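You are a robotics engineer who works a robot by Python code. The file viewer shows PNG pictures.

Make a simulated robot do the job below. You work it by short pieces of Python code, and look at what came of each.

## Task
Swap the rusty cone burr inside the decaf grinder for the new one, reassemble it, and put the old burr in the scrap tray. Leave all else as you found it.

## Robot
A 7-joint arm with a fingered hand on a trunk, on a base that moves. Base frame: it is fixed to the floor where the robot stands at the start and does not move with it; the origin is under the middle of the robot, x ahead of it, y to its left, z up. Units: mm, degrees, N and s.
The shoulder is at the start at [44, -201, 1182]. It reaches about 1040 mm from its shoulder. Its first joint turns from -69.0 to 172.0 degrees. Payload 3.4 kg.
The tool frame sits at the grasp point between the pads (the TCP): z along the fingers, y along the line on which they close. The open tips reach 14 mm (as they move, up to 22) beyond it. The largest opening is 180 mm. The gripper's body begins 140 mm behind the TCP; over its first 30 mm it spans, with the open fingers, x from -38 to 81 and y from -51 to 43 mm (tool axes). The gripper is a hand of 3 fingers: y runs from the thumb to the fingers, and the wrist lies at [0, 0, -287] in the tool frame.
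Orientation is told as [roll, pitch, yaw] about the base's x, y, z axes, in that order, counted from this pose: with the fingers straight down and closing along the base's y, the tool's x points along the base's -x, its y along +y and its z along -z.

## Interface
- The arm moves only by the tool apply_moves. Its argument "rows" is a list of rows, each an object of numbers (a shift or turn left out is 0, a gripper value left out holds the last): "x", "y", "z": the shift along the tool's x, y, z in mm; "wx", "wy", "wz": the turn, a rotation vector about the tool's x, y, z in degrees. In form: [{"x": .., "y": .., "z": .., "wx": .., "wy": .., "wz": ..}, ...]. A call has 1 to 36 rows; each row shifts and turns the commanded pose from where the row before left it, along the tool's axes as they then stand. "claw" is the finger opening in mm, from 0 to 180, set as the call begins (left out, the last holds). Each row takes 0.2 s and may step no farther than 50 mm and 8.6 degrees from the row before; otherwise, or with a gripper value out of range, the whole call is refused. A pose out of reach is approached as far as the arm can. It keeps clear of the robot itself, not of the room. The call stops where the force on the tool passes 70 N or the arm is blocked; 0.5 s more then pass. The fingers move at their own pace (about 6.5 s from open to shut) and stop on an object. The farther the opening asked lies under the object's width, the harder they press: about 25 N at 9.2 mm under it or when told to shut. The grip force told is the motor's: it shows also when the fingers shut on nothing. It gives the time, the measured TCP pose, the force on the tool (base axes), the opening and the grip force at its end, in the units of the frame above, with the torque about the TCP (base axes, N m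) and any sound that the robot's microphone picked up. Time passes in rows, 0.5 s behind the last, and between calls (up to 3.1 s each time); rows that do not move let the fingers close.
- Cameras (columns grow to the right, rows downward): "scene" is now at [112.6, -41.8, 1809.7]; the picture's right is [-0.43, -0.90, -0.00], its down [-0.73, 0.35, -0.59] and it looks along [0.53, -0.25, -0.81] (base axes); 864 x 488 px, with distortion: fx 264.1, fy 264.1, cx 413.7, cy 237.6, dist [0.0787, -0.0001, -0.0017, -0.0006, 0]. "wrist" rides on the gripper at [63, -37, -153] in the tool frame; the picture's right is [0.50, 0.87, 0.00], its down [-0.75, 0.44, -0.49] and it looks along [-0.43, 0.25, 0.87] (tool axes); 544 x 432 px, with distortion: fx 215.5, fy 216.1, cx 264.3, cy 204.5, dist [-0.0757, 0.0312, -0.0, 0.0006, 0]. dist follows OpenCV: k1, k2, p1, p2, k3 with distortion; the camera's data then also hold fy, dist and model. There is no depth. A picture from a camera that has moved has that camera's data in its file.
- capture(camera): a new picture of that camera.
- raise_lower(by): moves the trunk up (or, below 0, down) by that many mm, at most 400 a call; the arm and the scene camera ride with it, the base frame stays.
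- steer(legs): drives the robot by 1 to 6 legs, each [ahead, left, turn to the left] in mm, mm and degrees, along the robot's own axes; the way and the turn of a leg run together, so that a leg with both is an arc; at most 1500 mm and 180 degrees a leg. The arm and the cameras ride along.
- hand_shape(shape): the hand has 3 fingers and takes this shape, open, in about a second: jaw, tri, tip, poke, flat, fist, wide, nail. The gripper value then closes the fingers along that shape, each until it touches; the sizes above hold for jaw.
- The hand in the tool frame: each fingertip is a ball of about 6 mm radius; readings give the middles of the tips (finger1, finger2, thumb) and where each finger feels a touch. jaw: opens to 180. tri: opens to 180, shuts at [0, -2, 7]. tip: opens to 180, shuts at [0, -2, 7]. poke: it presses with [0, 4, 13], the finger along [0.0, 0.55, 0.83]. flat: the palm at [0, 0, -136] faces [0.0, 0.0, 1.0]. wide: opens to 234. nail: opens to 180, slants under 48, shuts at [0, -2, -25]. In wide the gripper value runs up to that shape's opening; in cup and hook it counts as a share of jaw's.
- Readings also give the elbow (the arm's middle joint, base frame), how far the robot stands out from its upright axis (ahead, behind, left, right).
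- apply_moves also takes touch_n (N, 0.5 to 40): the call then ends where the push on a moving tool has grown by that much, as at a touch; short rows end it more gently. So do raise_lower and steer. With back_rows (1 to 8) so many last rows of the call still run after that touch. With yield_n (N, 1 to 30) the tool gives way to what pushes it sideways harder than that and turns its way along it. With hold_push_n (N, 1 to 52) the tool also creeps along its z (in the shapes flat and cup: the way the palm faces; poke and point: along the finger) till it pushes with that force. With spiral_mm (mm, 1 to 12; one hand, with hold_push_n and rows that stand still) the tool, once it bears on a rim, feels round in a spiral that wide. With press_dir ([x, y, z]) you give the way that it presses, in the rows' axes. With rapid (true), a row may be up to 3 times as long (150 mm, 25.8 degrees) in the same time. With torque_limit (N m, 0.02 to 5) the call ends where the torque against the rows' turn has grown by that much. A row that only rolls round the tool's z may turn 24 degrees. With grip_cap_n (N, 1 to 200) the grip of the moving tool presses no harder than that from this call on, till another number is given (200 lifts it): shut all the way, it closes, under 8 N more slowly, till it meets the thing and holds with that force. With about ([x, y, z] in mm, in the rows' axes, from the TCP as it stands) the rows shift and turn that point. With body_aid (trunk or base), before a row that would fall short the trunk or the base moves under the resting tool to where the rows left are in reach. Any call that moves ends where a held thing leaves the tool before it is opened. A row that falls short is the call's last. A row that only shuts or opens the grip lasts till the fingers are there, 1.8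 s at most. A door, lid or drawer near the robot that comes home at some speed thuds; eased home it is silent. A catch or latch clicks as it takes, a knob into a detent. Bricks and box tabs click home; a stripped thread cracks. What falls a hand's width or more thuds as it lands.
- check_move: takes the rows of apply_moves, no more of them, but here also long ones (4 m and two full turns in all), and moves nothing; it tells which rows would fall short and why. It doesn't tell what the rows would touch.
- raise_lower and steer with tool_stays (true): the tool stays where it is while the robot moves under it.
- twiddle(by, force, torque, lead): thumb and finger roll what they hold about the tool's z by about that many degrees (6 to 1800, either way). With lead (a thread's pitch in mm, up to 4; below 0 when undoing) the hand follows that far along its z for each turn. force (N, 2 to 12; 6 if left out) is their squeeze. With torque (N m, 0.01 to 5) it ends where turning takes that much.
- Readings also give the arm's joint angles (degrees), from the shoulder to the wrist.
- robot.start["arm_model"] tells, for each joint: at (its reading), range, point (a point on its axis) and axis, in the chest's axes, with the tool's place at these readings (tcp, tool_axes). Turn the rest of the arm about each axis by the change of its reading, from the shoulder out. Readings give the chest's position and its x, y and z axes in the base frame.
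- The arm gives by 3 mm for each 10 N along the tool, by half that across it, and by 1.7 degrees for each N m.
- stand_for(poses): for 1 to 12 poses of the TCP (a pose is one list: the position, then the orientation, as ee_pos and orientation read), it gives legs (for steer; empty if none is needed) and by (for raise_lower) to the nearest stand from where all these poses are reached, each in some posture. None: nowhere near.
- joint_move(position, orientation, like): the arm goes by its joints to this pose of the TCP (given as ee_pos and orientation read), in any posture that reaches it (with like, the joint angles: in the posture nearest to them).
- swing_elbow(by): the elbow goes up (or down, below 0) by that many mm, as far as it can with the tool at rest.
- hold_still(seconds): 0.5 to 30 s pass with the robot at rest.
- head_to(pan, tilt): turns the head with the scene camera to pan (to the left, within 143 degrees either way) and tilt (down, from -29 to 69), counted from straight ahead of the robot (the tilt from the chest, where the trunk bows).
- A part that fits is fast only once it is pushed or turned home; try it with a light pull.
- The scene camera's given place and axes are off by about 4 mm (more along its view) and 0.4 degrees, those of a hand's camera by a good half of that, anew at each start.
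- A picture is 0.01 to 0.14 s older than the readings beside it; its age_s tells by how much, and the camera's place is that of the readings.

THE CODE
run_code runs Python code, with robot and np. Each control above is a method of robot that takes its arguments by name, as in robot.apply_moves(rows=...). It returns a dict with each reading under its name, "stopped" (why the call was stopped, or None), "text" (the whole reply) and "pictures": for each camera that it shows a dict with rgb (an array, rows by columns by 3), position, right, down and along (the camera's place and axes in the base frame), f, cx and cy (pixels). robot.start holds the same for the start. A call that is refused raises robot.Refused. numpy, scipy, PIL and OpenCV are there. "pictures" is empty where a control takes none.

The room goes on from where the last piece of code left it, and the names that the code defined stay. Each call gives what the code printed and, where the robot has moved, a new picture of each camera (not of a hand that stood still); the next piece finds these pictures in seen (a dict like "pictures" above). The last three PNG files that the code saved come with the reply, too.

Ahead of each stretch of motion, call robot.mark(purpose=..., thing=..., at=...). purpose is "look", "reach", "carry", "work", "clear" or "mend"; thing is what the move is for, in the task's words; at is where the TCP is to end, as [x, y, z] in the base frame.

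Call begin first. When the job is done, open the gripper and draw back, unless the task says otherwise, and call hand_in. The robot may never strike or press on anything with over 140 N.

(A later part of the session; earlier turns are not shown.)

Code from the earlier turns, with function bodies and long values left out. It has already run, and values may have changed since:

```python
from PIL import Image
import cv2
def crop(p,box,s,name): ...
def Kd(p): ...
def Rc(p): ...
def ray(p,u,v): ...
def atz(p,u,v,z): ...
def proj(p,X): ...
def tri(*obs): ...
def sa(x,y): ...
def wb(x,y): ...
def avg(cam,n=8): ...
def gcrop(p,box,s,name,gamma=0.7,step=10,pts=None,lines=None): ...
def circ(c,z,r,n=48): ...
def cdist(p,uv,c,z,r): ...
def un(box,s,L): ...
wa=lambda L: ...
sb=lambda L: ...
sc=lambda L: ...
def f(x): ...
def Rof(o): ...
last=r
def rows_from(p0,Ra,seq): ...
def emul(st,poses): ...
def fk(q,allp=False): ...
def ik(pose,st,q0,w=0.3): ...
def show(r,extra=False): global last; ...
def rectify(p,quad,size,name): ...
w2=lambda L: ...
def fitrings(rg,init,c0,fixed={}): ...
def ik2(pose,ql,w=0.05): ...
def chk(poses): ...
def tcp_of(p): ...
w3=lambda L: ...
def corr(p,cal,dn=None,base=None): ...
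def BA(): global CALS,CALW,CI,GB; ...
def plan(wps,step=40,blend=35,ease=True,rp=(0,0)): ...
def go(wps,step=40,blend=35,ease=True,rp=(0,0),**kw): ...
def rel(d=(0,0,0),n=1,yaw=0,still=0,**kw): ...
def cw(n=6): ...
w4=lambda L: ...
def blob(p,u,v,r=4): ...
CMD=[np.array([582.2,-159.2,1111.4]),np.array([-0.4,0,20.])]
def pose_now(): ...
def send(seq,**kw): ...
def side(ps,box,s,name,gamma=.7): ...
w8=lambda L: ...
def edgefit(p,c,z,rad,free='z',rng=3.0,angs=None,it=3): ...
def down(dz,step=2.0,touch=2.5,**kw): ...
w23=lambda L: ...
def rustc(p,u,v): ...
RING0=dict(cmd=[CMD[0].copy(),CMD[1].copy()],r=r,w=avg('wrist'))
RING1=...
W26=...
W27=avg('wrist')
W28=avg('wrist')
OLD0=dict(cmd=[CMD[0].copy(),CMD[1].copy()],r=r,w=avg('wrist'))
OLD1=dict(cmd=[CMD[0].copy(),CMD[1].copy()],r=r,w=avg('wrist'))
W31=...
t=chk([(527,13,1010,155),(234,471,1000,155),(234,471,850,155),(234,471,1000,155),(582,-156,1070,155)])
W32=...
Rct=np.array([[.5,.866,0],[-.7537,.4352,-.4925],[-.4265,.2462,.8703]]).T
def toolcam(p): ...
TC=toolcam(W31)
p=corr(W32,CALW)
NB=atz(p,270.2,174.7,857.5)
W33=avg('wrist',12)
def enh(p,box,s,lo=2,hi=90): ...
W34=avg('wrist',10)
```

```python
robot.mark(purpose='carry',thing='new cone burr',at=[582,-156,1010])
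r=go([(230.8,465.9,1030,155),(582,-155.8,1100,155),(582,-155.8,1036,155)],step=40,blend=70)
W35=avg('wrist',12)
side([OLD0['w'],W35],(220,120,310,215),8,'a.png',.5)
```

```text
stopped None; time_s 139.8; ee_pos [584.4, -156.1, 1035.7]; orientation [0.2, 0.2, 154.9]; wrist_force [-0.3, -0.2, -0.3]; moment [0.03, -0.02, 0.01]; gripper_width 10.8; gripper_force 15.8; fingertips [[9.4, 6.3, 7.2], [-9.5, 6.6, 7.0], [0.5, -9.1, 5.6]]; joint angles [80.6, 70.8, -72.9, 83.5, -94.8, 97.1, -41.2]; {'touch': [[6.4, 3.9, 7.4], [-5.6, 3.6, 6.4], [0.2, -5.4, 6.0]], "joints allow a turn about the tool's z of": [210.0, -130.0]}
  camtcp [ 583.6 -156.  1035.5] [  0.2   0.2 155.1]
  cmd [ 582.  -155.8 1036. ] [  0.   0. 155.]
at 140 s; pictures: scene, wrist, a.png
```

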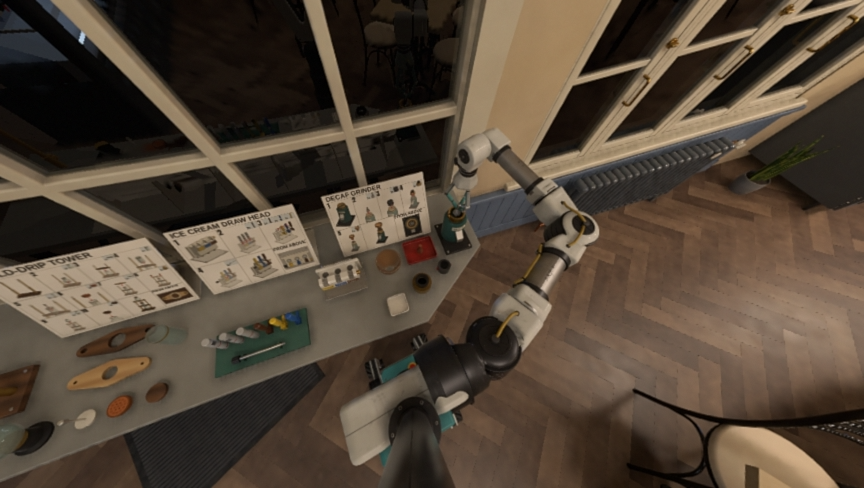

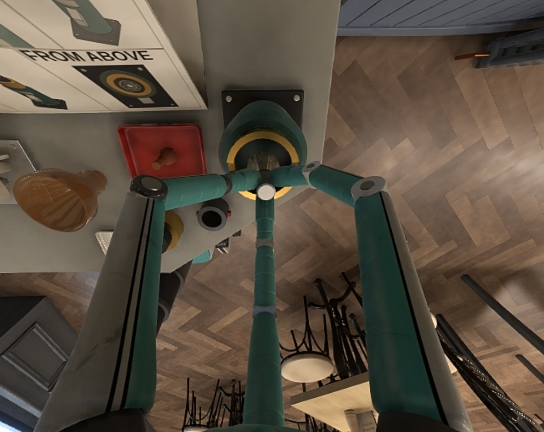

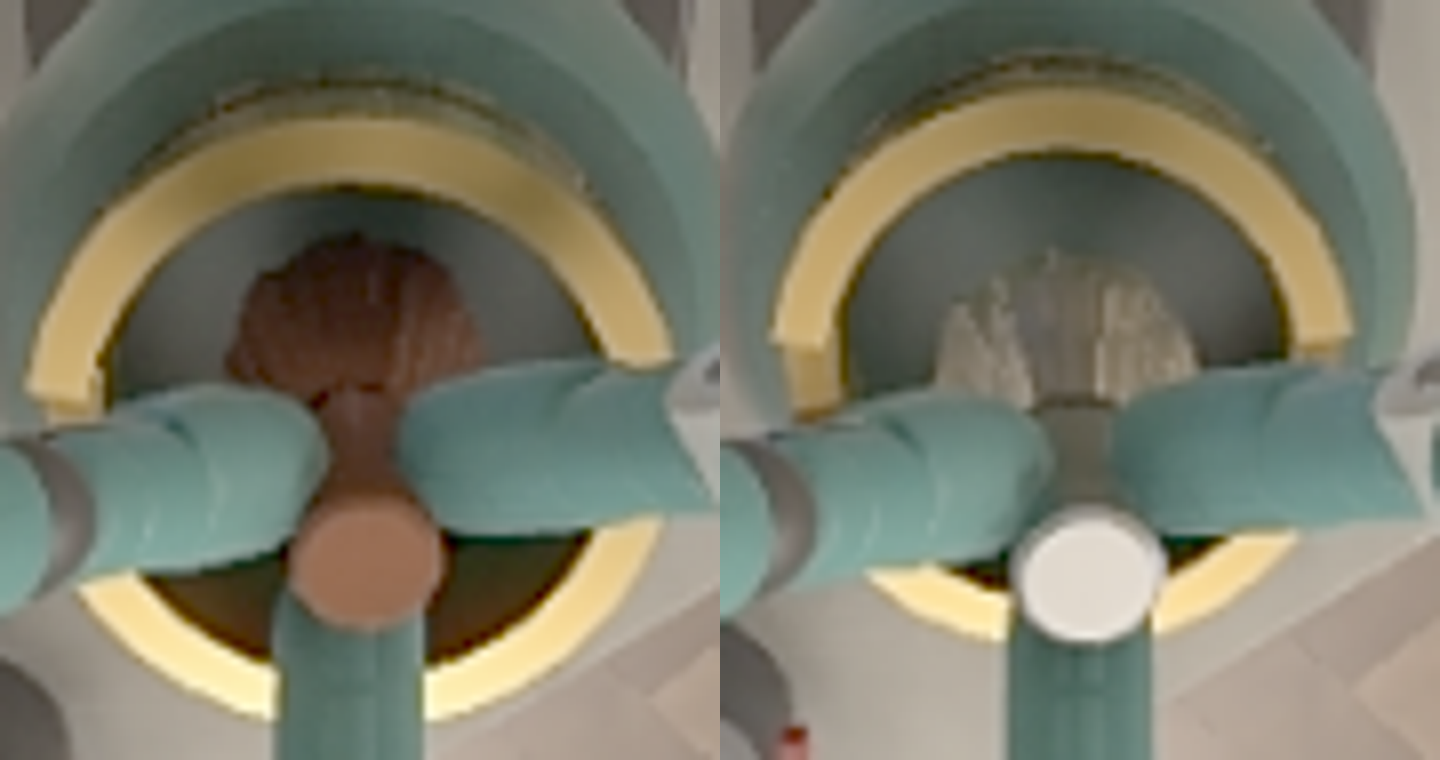

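```python
def topview(p,c,z,half=22,s=16,gamma=.5,lo=None):
    g=np.arange(-half*s,half*s)/s
    X=c[0]-g[:,None]+0*g[None,:];Y=c[1]-g[None,:]+0*g[:,None]
    uv=proj(p,np.c_[X.ravel(),Y.ravel(),np.full(X.size,z)]).reshape(*X.shape,2).astype(np.float32)
    im=cv2.remap(p['rgb'].astype(np.float32),uv[...,0],uv[...,1],cv2.INTER_CUBIC).clip(0,255)
    im=(im/255.)**gamma; n=im.shape[0]; a,b=np.percentile(im[n//10:n//2,n//5:-n//5],[.5,99.5]); im=(255*np.clip((im-a)/(b-a),0,1)).astype(np.uint8)
    im=np.ascontiguousarray(im)
    for a in range(0,360,15):
        cv2.circle(im,(int(n/2-16*s*np.sin(np.radians(a))),int(n/2-16*s*np.cos(np.radians(a)))),3 if a%45==0 else 1,(0,255,255),-1)
    return im
AT=list(range(-68,80,4))+list(range(140,160,3))+list(range(212,232,3))
def house(p):
    a,_=edgefit(p,(581,-156),988.5,35.0,angs=AT,rng=3.5);b,_=edgefit(p,a[:2],a[2],28.8,angs=AT,rng=2);print('house',a,b);return a
pa=corr(W27,CALW);ha=house(pa);pb=corr(W35,CALW);hb=house(pb);pc=corr(W28,CALW);hc=house(pc);pd_=corr(OLD1['w'],CALW)
tb=tcp_of(W35)[0]+[0,0,1.5];print(tb)
print('new stem top',atz(pb,265.6,191.5,tb[2]+8), 'old stem',atz(pc,263.3,188.7,hc[2]+29.5),atz(pa,262.7,177.2,ha[2]+29.5))
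td=tcp_of(OLD1['w'])[0]+[0,0,1.5]
Image.fromarray(np.vstack([np.hstack([topview(pa,ha,ha[2]-27),topview(pc,hc,hc[2]-27)]),np.hstack([topview(pd_,td,td[2]-51),topview(pb,tb,tb[2]-48.5)])])).save('a.png')
```

```text
house [ 580.2 -155.4  988.7] [ 579.6 -155.4  986.9]
house [ 581.3 -155.1  988.7] [ 580.6 -155.2  986.9]
house [ 581.3 -155.9  989.2] [ 580.7 -156.1  987.5]
[ 583.6 -156.  1035.5]
new stem top [ 583.6 -157.3 1043.5] old stem [ 583.  -155.8 1018.7] [ 581.  -155.3 1018.2]
at 140 s; pictures: a.png
```

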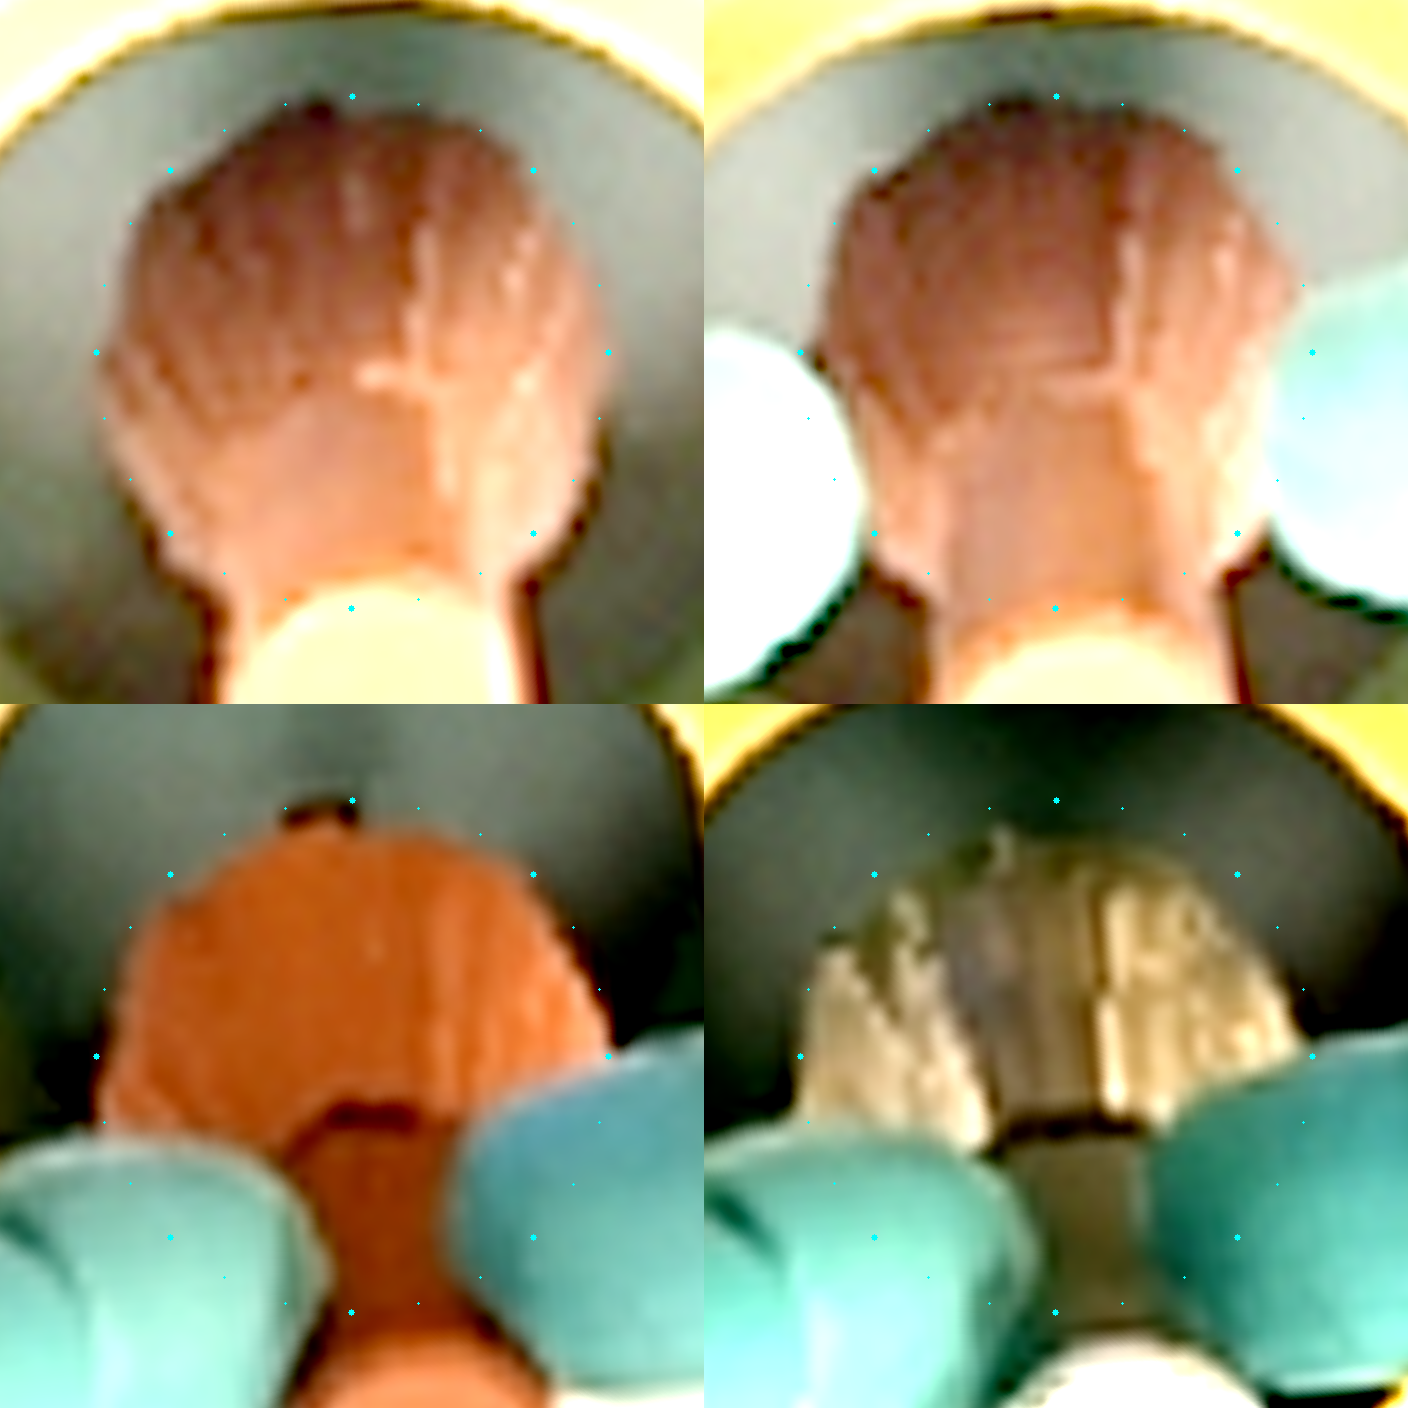

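```python
r=rel((-0.9,0.6,-9),n=3,yaw=-9,still=1)
def burrview(name='a.png'):
    w=avg('wrist',12);p=corr(w,CALW);y=last['orientation'][2]%360
    global AT
    AT=[a+y-155 for a in list(range(-60,72,4))+list(range(140,160,3))+list(range(212,232,3))]
    AT=[a for a in AT if min(abs((a-95+180)%360-180),abs((a-275+180)%360-180))>12]
    h=house(p);t=tcp_of(w)[0]+[0,0,1.5];print('tcp',t)
    a=topview(p,h,t[2]-48.5)
    b=np.array(Image.fromarray((255*(w['rgb']/255.)**.5).astype(np.uint8)).crop((220,122,308,210)).resize((704,704),Image.BICUBIC))
    Image.fromarray(np.hstack([a,b])).save(name);return w,h,t
W36,h,t=burrview()
```

```text
stopped None; time_s 140.8; ee_pos [582.2, -156.0, 1027.6]; orientation [-0.1, -0.1, 146.2]; wrist_force [0.1, 0.3, -1.3]; moment [-0.02, 0.02, 0.0]; gripper_width 10.1; gripper_force 16.1; fingertips [[9.4, 6.3, 7.2], [-8.7, 5.8, 5.9], [0.5, -9.1, 5.6]]; joint angles [79.6, 71.0, -72.7, 83.8, -94.6, 96.2, -32.2]; {'touch': [[6.2, 4.7, 6.8], [-5.4, 4.1, 6.1], [0.0, -5.8, 6.1]], "joints allow a turn about the tool's z of": [200.0, -140.0]}
  camtcp [ 581.9 -156.1 1028.2] [ -0.1  -0.1 146.2]
  cmd [ 581.1 -155.2 1027. ] [  0.   0. 146.]
house [ 581.3 -156.9  988.3] [ 580.7 -156.8  986.2]
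tcp [ 581.9 -156.1 1028.2]
at 141 s; pictures: scene, wrist, a.png
```

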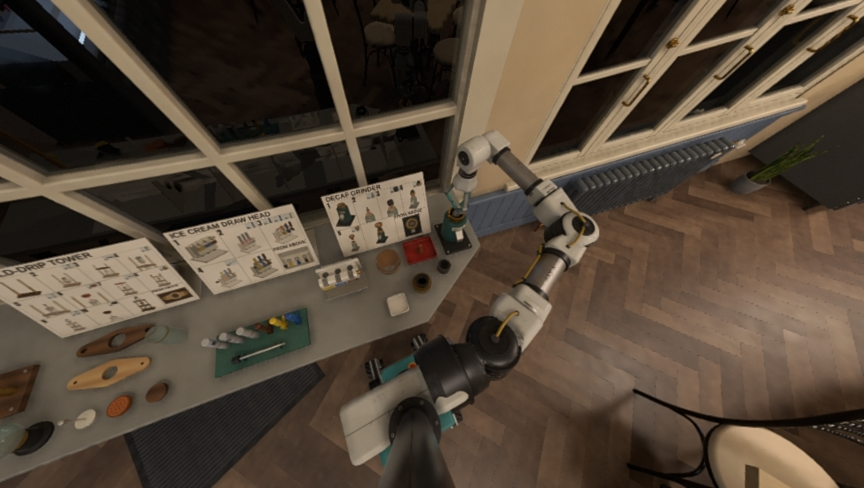

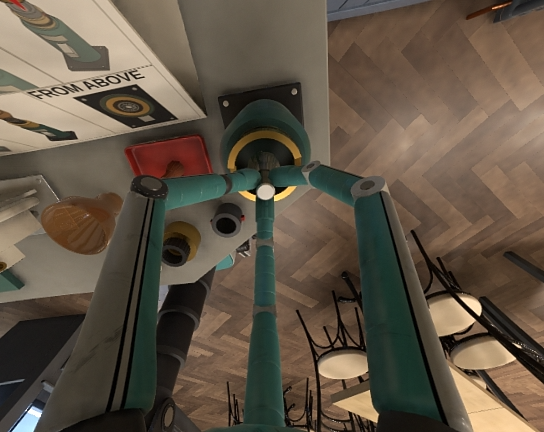

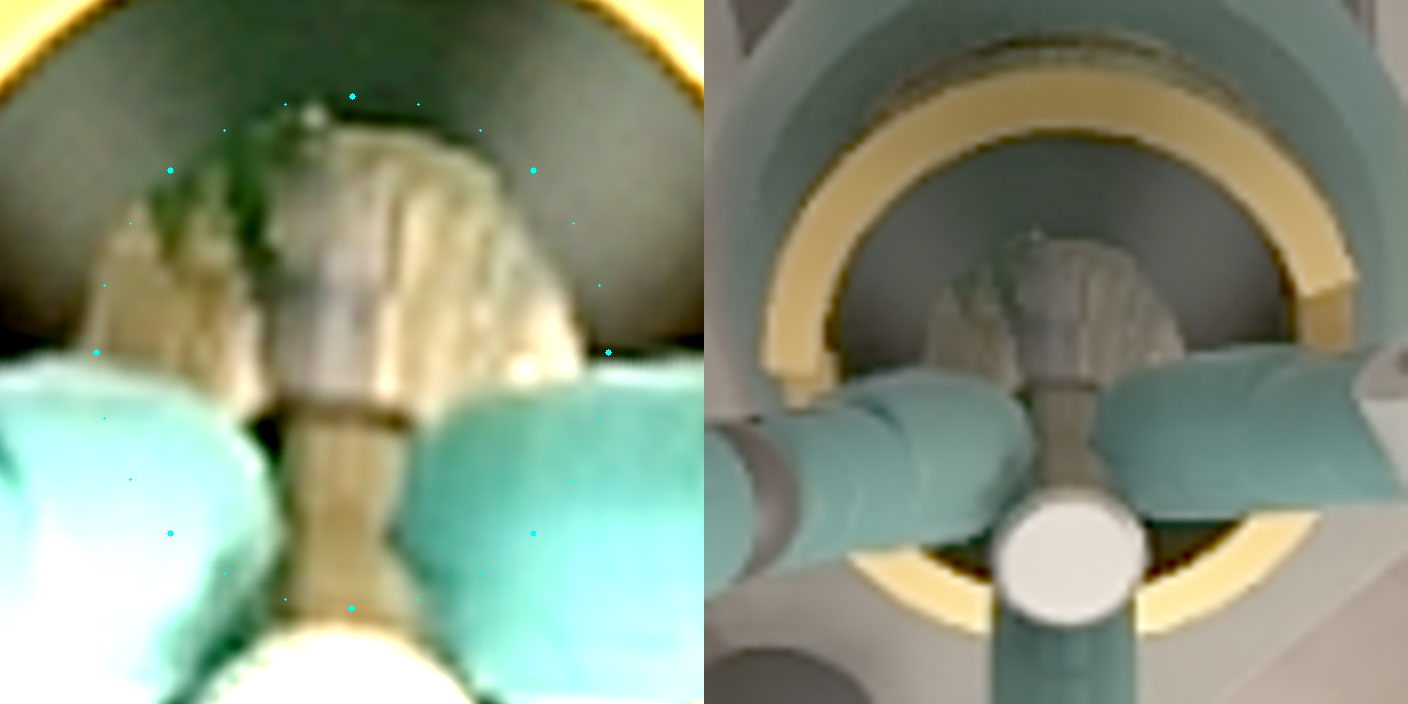

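```python
p0,o0=pose_now()
seq=[(p0+[0.5,-1.1,-1.5-1.5*i],Rof(o0)) for i in range(14)]
r=send(seq,touch_n=2.0)
if r['stopped']: CMD[0][:2]=seq[0][0][:2];CMD[1]=o0
W37,h,t=burrview()
```

```text
stopped stopped in row 6: the force on the tool changed by as much as was asked; the commanded pose now lies on the row's line, as far along as the tool got; time_s 142.5; ee_pos [582.6, -155.7, 1023.5]; orientation [-0.1, -0.1, 146.2]; wrist_force [0.5, -0.1, -1.1]; moment [-0.02, -0.01, 0.0]; gripper_width 10.1; gripper_force 16.0; fingertips [[9.4, 6.3, 7.2], [-8.7, 5.8, 5.9], [0.5, -9.1, 5.6]]; joint angles [79.1, 70.9, -72.8, 83.6, -94.7, 95.7, -32.3]; {'touch': [[6.1, 4.0, 6.6], [-5.9, 3.9, 5.8], [0.5, -5.7, 6.6]], "joints allow a turn about the tool's z of": [200.0, -140.0], 'stopped in row 6': "the force on the tool changed by as much as was asked; the commanded pose now lies on the row's line, as far along as the tool got"}
  camtcp [ 581.  -155.1 1023.2] [ -0.1  -0.2 146.1]
  cmd [ 581.8 -155.4 1023.3] [ -0.1  -0.1 146.2]
house [ 579.6 -155.6  988.5] [ 578.8 -155.5  986.2]
tcp [ 581.  -155.1 1023.2]
at 142 s; pictures: scene, wrist, a.png
```

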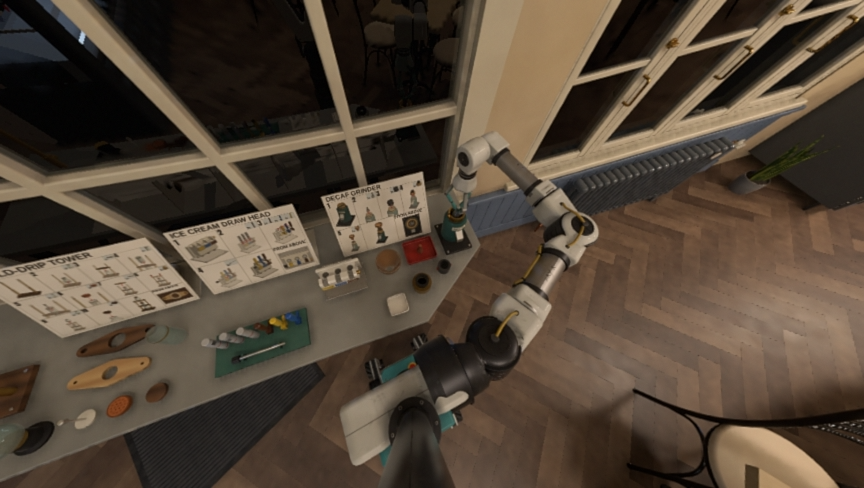

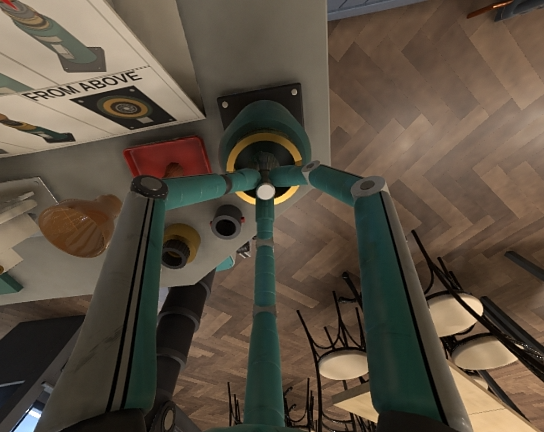

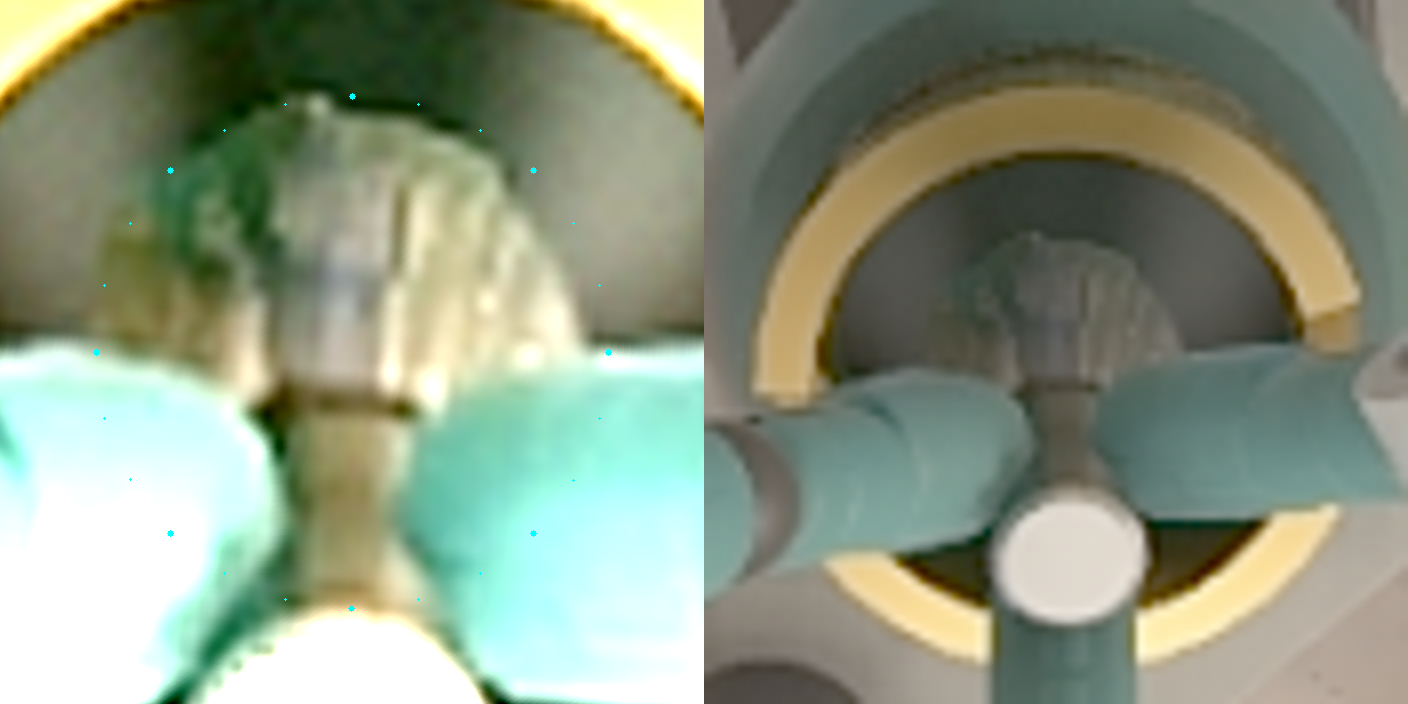

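```python
robot.mark(purpose='work',thing='new cone burr',at=[582,-157,1010])
r=rel((-0.1,-1.1,0),n=1,still=1)
W38,h,t=burrview()
```

```text
stopped None; time_s 143.0; ee_pos [582.2, -156.2, 1023.5]; orientation [-0.1, -0.1, 146.2]; wrist_force [0.2, -0.7, -0.2]; moment [0.03, 0.0, -0.01]; gripper_width 10.1; gripper_force 16.1; fingertips [[9.4, 6.3, 7.2], [-8.7, 5.8, 5.9], [0.5, -9.1, 5.6]]; joint angles [79.0, 71.1, -72.7, 83.7, -94.7, 95.7, -32.4]; {'touch': [[6.1, 3.6, 7.3], [-6.0, 3.8, 6.0], [-0.6, -5.3, 6.1]], "joints allow a turn about the tool's z of": [200.0, -140.0]}
  camtcp [ 580.6 -155.6 1023.2] [ -0.1  -0.2 146.1]
  cmd [ 581.5 -157.4 1023.3] [  0.   0. 146.]
house [ 579.6 -155.6  988.3] [ 578.9 -155.6  986.5]
tcp [ 580.6 -155.6 1023.2]
at 143 s; pictures: scene, wrist, a.png
```

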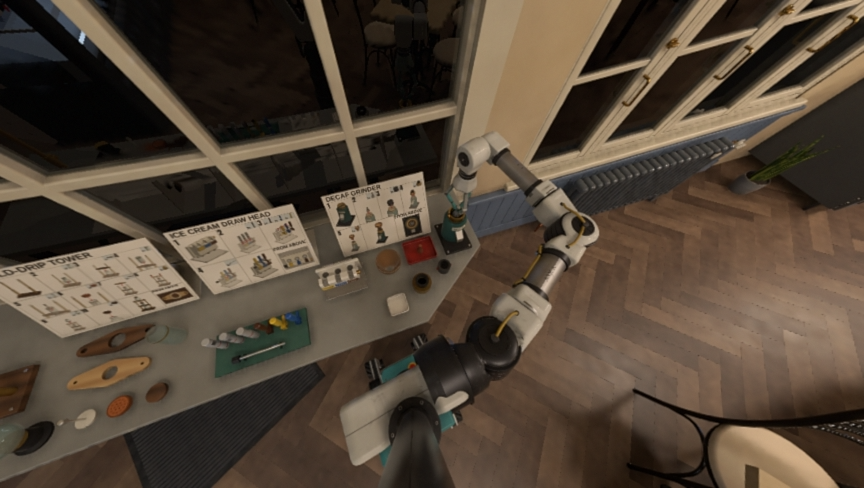

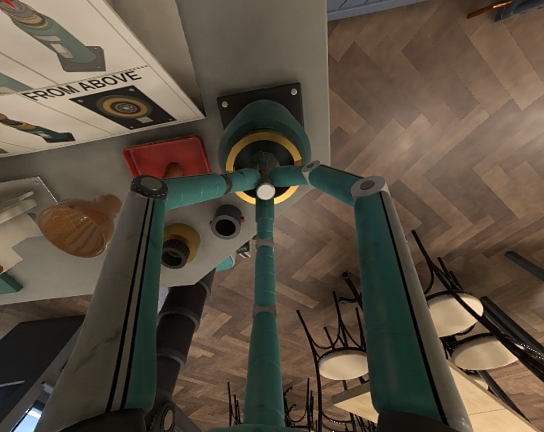

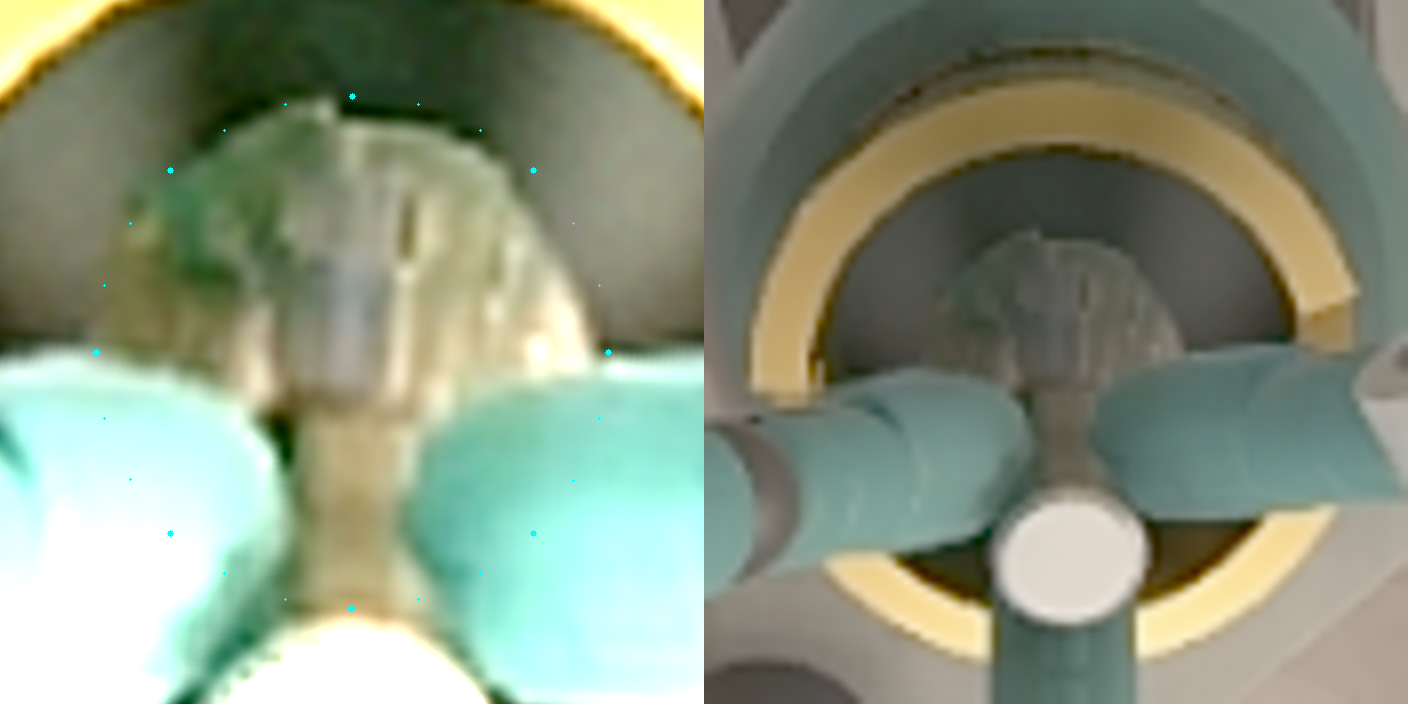

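```python
p0,o0=pose_now()
seq=[(p0,Rof(o0))]*3+[(p0,Rof(o0+[0,0,2.5*(i+1)])) for i in range(19)]
r=send(seq,hold_push_n=2.5,torque_limit=0.08)
CMD[0][:2]=p0[:2];CMD[1][:2]=0
W39,h,t=burrview()
```

```text
stopped None; time_s 148.0; ee_pos [581.5, -157.1, 1017.9]; orientation [-0.1, 0.1, -166.4]; wrist_force [0.8, 0.3, -1.5]; moment [0.0, -0.02, -0.03]; gripper_width 10.4; gripper_force 16.7; fingertips [[8.7, 5.0, 7.3], [-8.7, 5.8, 5.9], [0.5, -9.1, 5.6]]; joint angles [77.9, 71.1, -72.1, 83.7, -94.9, 95.0, -79.9]; {'touch': [[6.3, 3.7, 7.1], [-6.1, 3.7, 6.5], [0.0, -5.8, 6.9]], "joints allow a turn about the tool's z of": [250.0, -90.0]}
  camtcp [ 581.6 -155.4 1017.9] [  -0.3    0.  -166.4]
  cmd [ 581.5 -156.2 1017.9] [  -0.2    0.1 -166.4]
house [ 579.9 -155.4  988.8] [ 579.4 -155.8  986.9]
tcp [ 581.6 -155.4 1017.9]
at 148 s; pictures: scene, wrist, a.png
```

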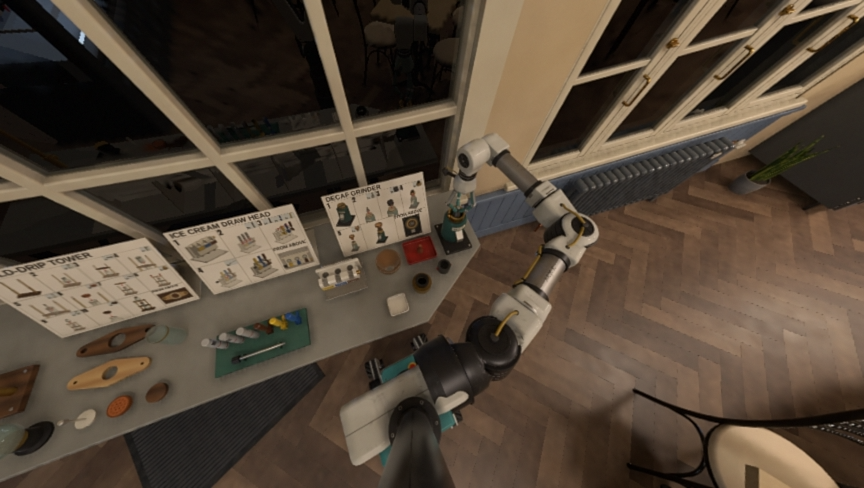

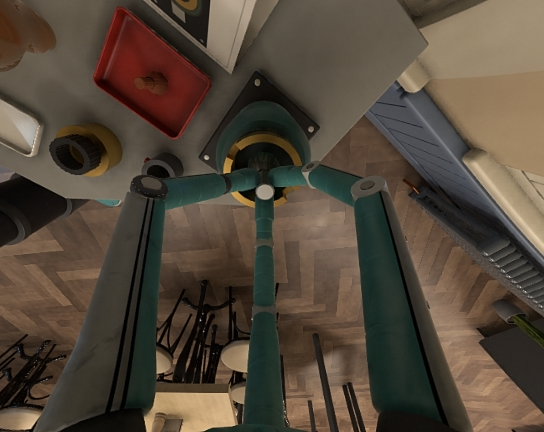

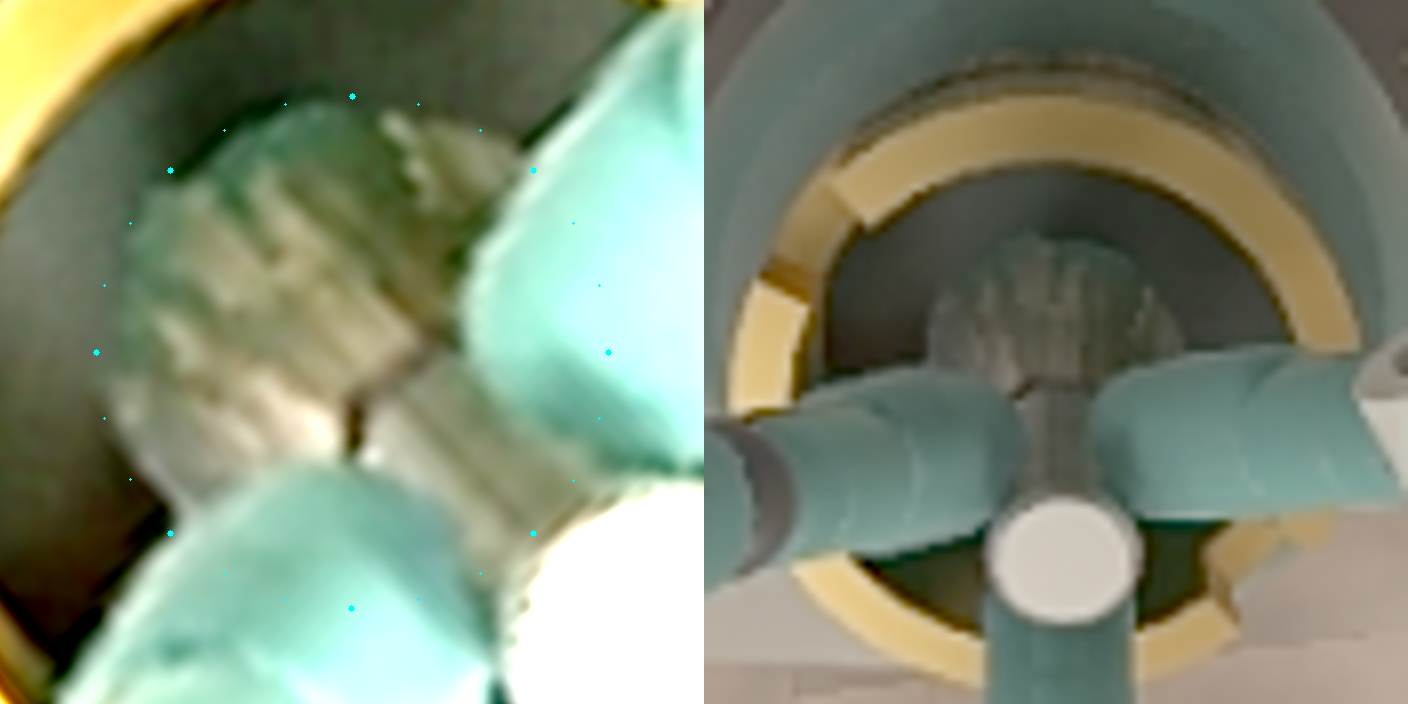

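```python
p0,o0=pose_now()
seq=[(p0+[0,0,-1.5*(i+1)],Rof(o0+[0,0,-min(2,i+1)])) for i in range(9)]
r=send(seq,touch_n=4.0)
CMD[0][:2]=p0[:2];CMD[1][:2]=0
W40,h,t=burrview()
```

```text
stopped stopped in row 9: the force on the tool changed by as much as was asked; the commanded pose now lies on the row's line, as far along as the tool got; time_s 150.3; ee_pos [582.8, -156.3, 1009.5]; orientation [-0.3, 0.1, -168.4]; wrist_force [0.0, 0.8, -0.5]; moment [0.0, -0.03, 0.0]; gripper_width 10.5; gripper_force 15.9; fingertips [[8.7, 5.0, 7.3], [-8.7, 5.8, 5.9], [0.5, -9.1, 5.6]]; joint angles [77.0, 71.2, -72.2, 83.6, -94.9, 94.1, -77.9]; {'touch': [[5.5, 4.4, 7.2], [-5.6, 3.7, 5.7], [-0.3, -5.8, 6.1]], "joints allow a turn about the tool's z of": [250.0, -90.0], 'stopped in row 9': "the force on the tool changed by as much as was asked; the commanded pose now lies on the row's line, as far along as the tool got"}
  camtcp [ 581.6 -156.9 1009.5] [  -0.4    0.1 -168.5]
  cmd [ 582.2 -156.6 1009.5] [  -0.3    0.1 -168.5]
house [ 580.5 -157.1  988.5] [ 580.  -157.4  987. ]
tcp [ 581.6 -156.9 1009.5]
at 150 s; pictures: scene, wrist, a.png
```

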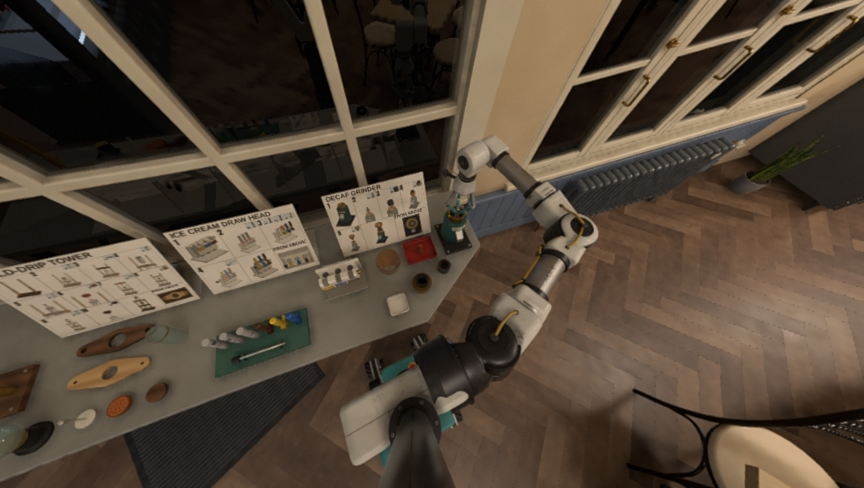

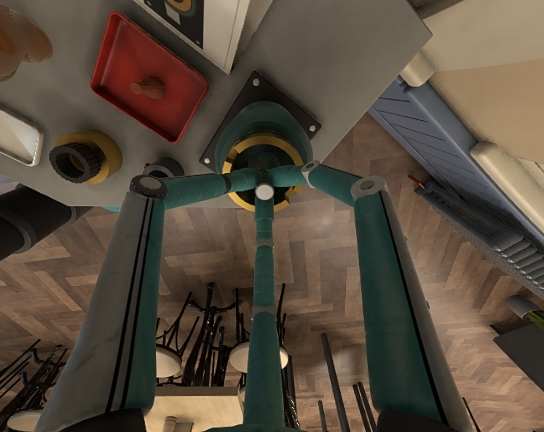

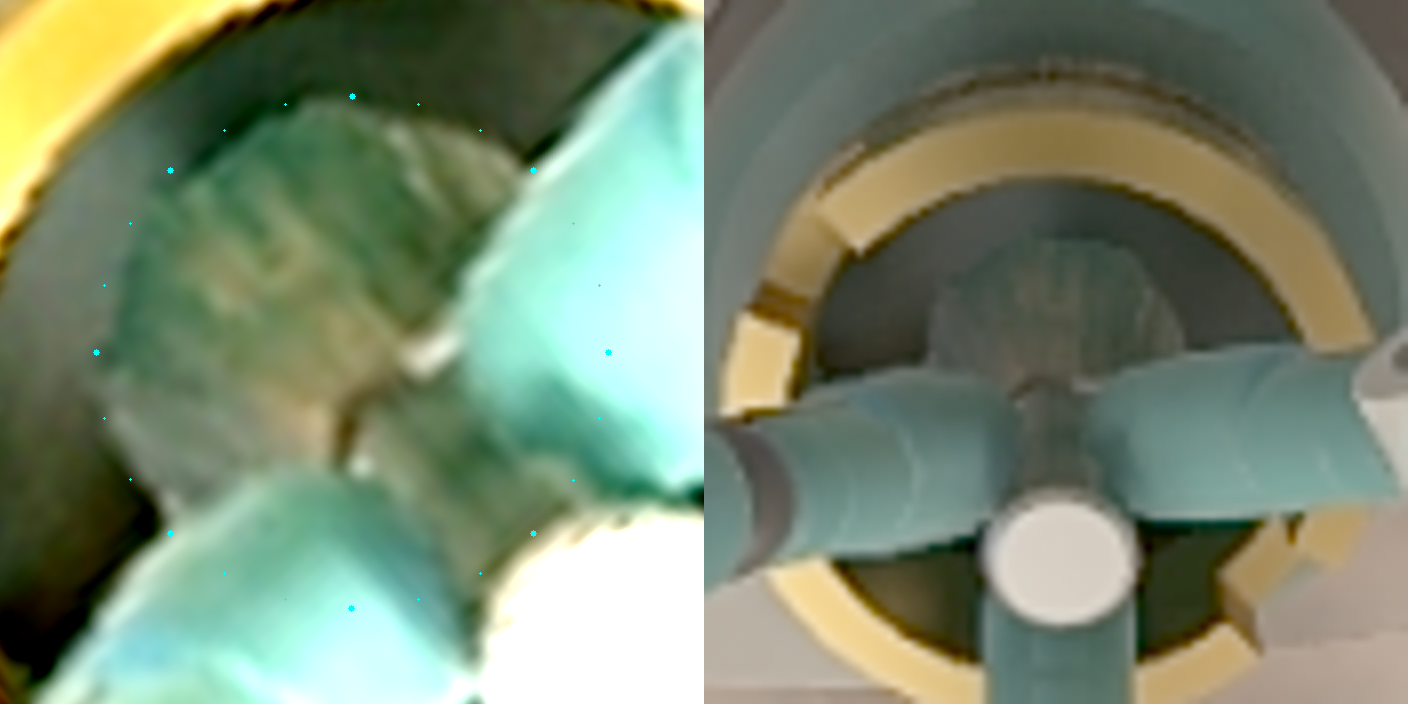

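```python
robot.mark(purpose='clear',thing='new cone burr',at=[582,-157,1060])
r=rel(n=1,claw=26)
W41=avg('wrist',10)
robot.mark(purpose='reach',thing='ring burr of the decaf grinder',at=[420,-70,842])
CMD[1][2]%=360
r=go([(581.5,-157.4,1080,185),(420,-70,1045,155),(420,-70,862,155)],step=42,blend=55,claw=68)
W42=avg('wrist')
side([W28,W41],(205,115,325,235),6,'a.png',.5)
for w in (W26,W42):
    p=corr(w,CALW);print(tcp_of(w)[0]+[0,0,1.5],edgefit(p,(420,-70),841.5,19.2))
print('ref',tcp_of(RING0['w'])[0]+[0,0,1.5],edgefit(corr(RING0['w'],CALW),(581.5,-155),1002,19.2))
```

```text
stopped None; time_s 151.6; ee_pos [582.0, -155.6, 1008.4]; orientation [-0.3, 0.0, -168.4]; wrist_force [0.1, 0.2, -0.6]; moment [-0.03, -0.06, 0.0]; gripper_width 27.0; gripper_force 0.1; fingertips [[17.6, 10.0, 7.2], [-16.1, 9.1, 6.6], [-0.5, -19.0, 7.3]]; joint angles [76.9, 71.2, -72.2, 83.8, -95.0, 94.0, -77.8]; {'mean force': [-0.44, -0.24, 0.43], "joints allow a turn about the tool's z of": [250.0, -90.0]}
  camtcp [ 580.9 -155.3 1008.8] [  -0.3    0.1 -168.6]
  cmd [ 581.5 -157.4 1009.5] [   0.     0.  -168.5]
stopped None; time_s 154.7; ee_pos [421.4, -70.5, 861.1]; orientation [-0.1, -0.3, 154.9]; wrist_force [0.2, 0.6, -0.1]; moment [-0.01, 0.01, -0.02]; gripper_width 68.4; gripper_force 0.1; fingertips [[35.6, 19.9, 6.6], [-34.8, 20.2, 7.0], [0.2, -40.8, 7.6]]; joint angles [63.0, 77.1, -82.4, 113.5, -103.8, 74.9, -15.1]; {"joints allow a turn about the tool's z of": [190.0, -150.0]}
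  camtcp [419.6 -70.6 862.9] [  0.1  -0.1 154.9]
  cmd [420. -70. 862.] [  0.   0. 155.]
[418.5 -70.3 842.8] (array([419. , -70.4, 843.8]), 0.0)
[419.6 -70.6 862.9] (array([419.2, -70.9, 844.4]), 0.11)
ref [ 581.8 -154.2 1001.9] (array([ 581.5, -155.1, 1002.2]), 0.11)
at 155 s; pictures: scene, wrist, a.png
```

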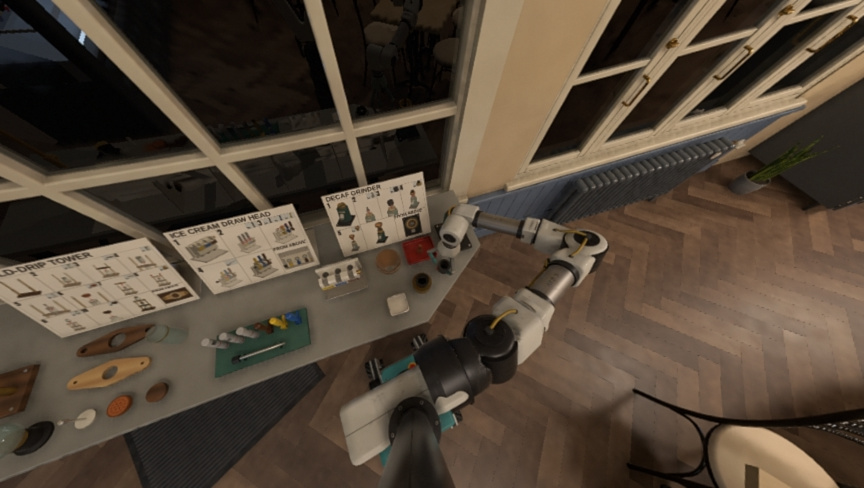

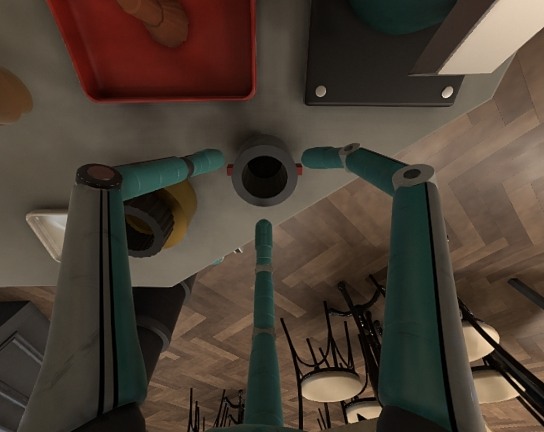

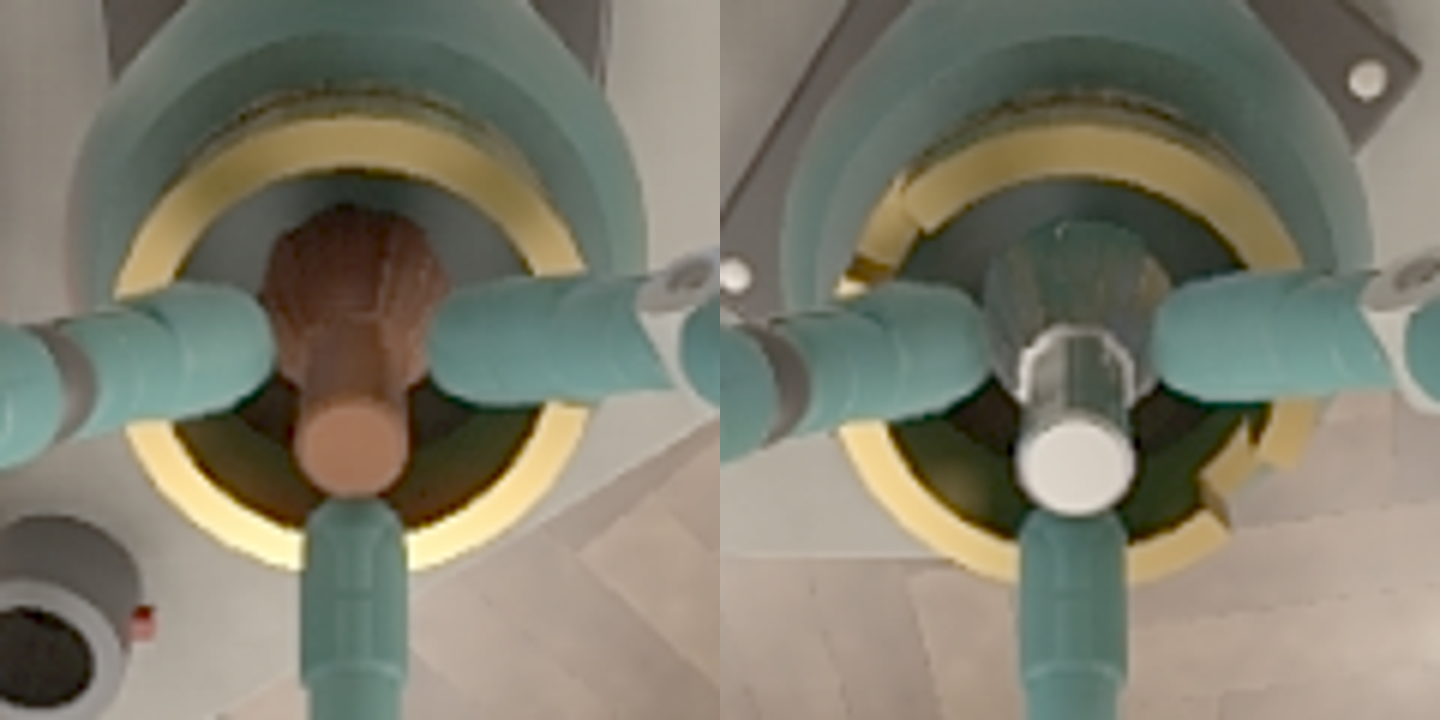

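```python
r=go([(419.9,-69.8,843.6,155)],step=10,claw=62)
r=rel(n=3,claw=42,grip_cap_n=16)
W43=avg('wrist')
print(tcp_of(W43)[0]+[0,0,1.5],edgefit(corr(W43,CALW),(420,-70),843,19.2))
if r['gripper_force']>10 and 46<r['gripper_width']<54:
    robot.mark(purpose='carry',thing='ring burr of the decaf grinder',at=[582,-156,1003])
    r=go([(419.9,-69.8,1090,155),(581.9,-155.9,1105,155),(581.9,-155.9,1066,155)],step=38,blend=55)
    W44=avg('wrist',10)
    side([RING1['w'],W44],(205,110,325,230),6,'a.png',.5)
```

```text
stopped None; time_s 156.3; ee_pos [421.5, -67.8, 842.5]; orientation [-0.1, -0.2, 154.9]; wrist_force [0.0, -1.5, 0.2]; moment [0.03, 0.02, 0.02]; gripper_width 60.3; gripper_force 0.0; fingertips [[31.3, 18.2, 7.8], [-32.1, 17.6, 8.3], [-0.5, -36.9, 8.6]]; joint angles [61.4, 76.0, -83.1, 112.2, -105.2, 73.0, -14.8]; {"joints allow a turn about the tool's z of": [190.0, -150.0]}
  camtcp [420.6 -69.  843.3] [ -0.   -0.1 154.9]
  cmd [419.9 -69.8 843.6] [  0.   0. 155.]
stopped None; time_s 157.6; ee_pos [421.5, -67.1, 843.9]; orientation [-0.1, -0.2, 154.9]; wrist_force [-0.3, -0.2, -0.4]; moment [0.01, -0.04, -0.03]; gripper_width 49.4; gripper_force 15.6; fingertips [[28.4, 15.7, 7.4], [-27.1, 16.0, 7.6], [-0.5, -28.3, 5.6]]; joint angles [61.4, 75.9, -83.1, 112.2, -105.3, 73.0, -14.7]; {'mean force': [-0.32, -0.45, -0.15], 'touch': [[24.8, 13.9, 7.5], [-24.1, 13.7, 6.6], [0.0, -24.0, 5.5]], "joints allow a turn about the tool's z of": [190.0, -150.0]}
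  camtcp [419.3 -67.8 842.7] [  0.1  -0.1 154.9]
  cmd [419.9 -69.8 843.6] [  0.   0. 155.]
[419.3 -67.8 842.7] (array([418.7, -69.8, 843.5]), 0.01)
stopped None; time_s 161.0; ee_pos [583.3, -155.2, 1065.7]; orientation [-0.1, 0.1, 155.0]; wrist_force [-0.6, -0.3, -4.1]; moment [0.02, -0.03, -0.01]; gripper_width 49.5; gripper_force 15.6; fingertips [[28.4, 15.7, 7.4], [-27.1, 16.0, 7.6], [-0.5, -28.3, 5.6]]; joint angles [81.1, 70.3, -68.9, 83.4, -95.0, 101.4, -41.0]; {'touch': [[24.9, 14.2, 6.8], [-24.4, 13.6, 7.8], [0.0, -23.3, 5.4]], "joints allow a turn about the tool's z of": [210.0, -130.0]}
  camtcp [ 581.8 -154.6 1065.3] [ -0.    0.  154.9]
  cmd [ 581.9 -155.9 1066. ] [  0.   0. 155.]
at 161 s; pictures: scene, wrist, a.png
```

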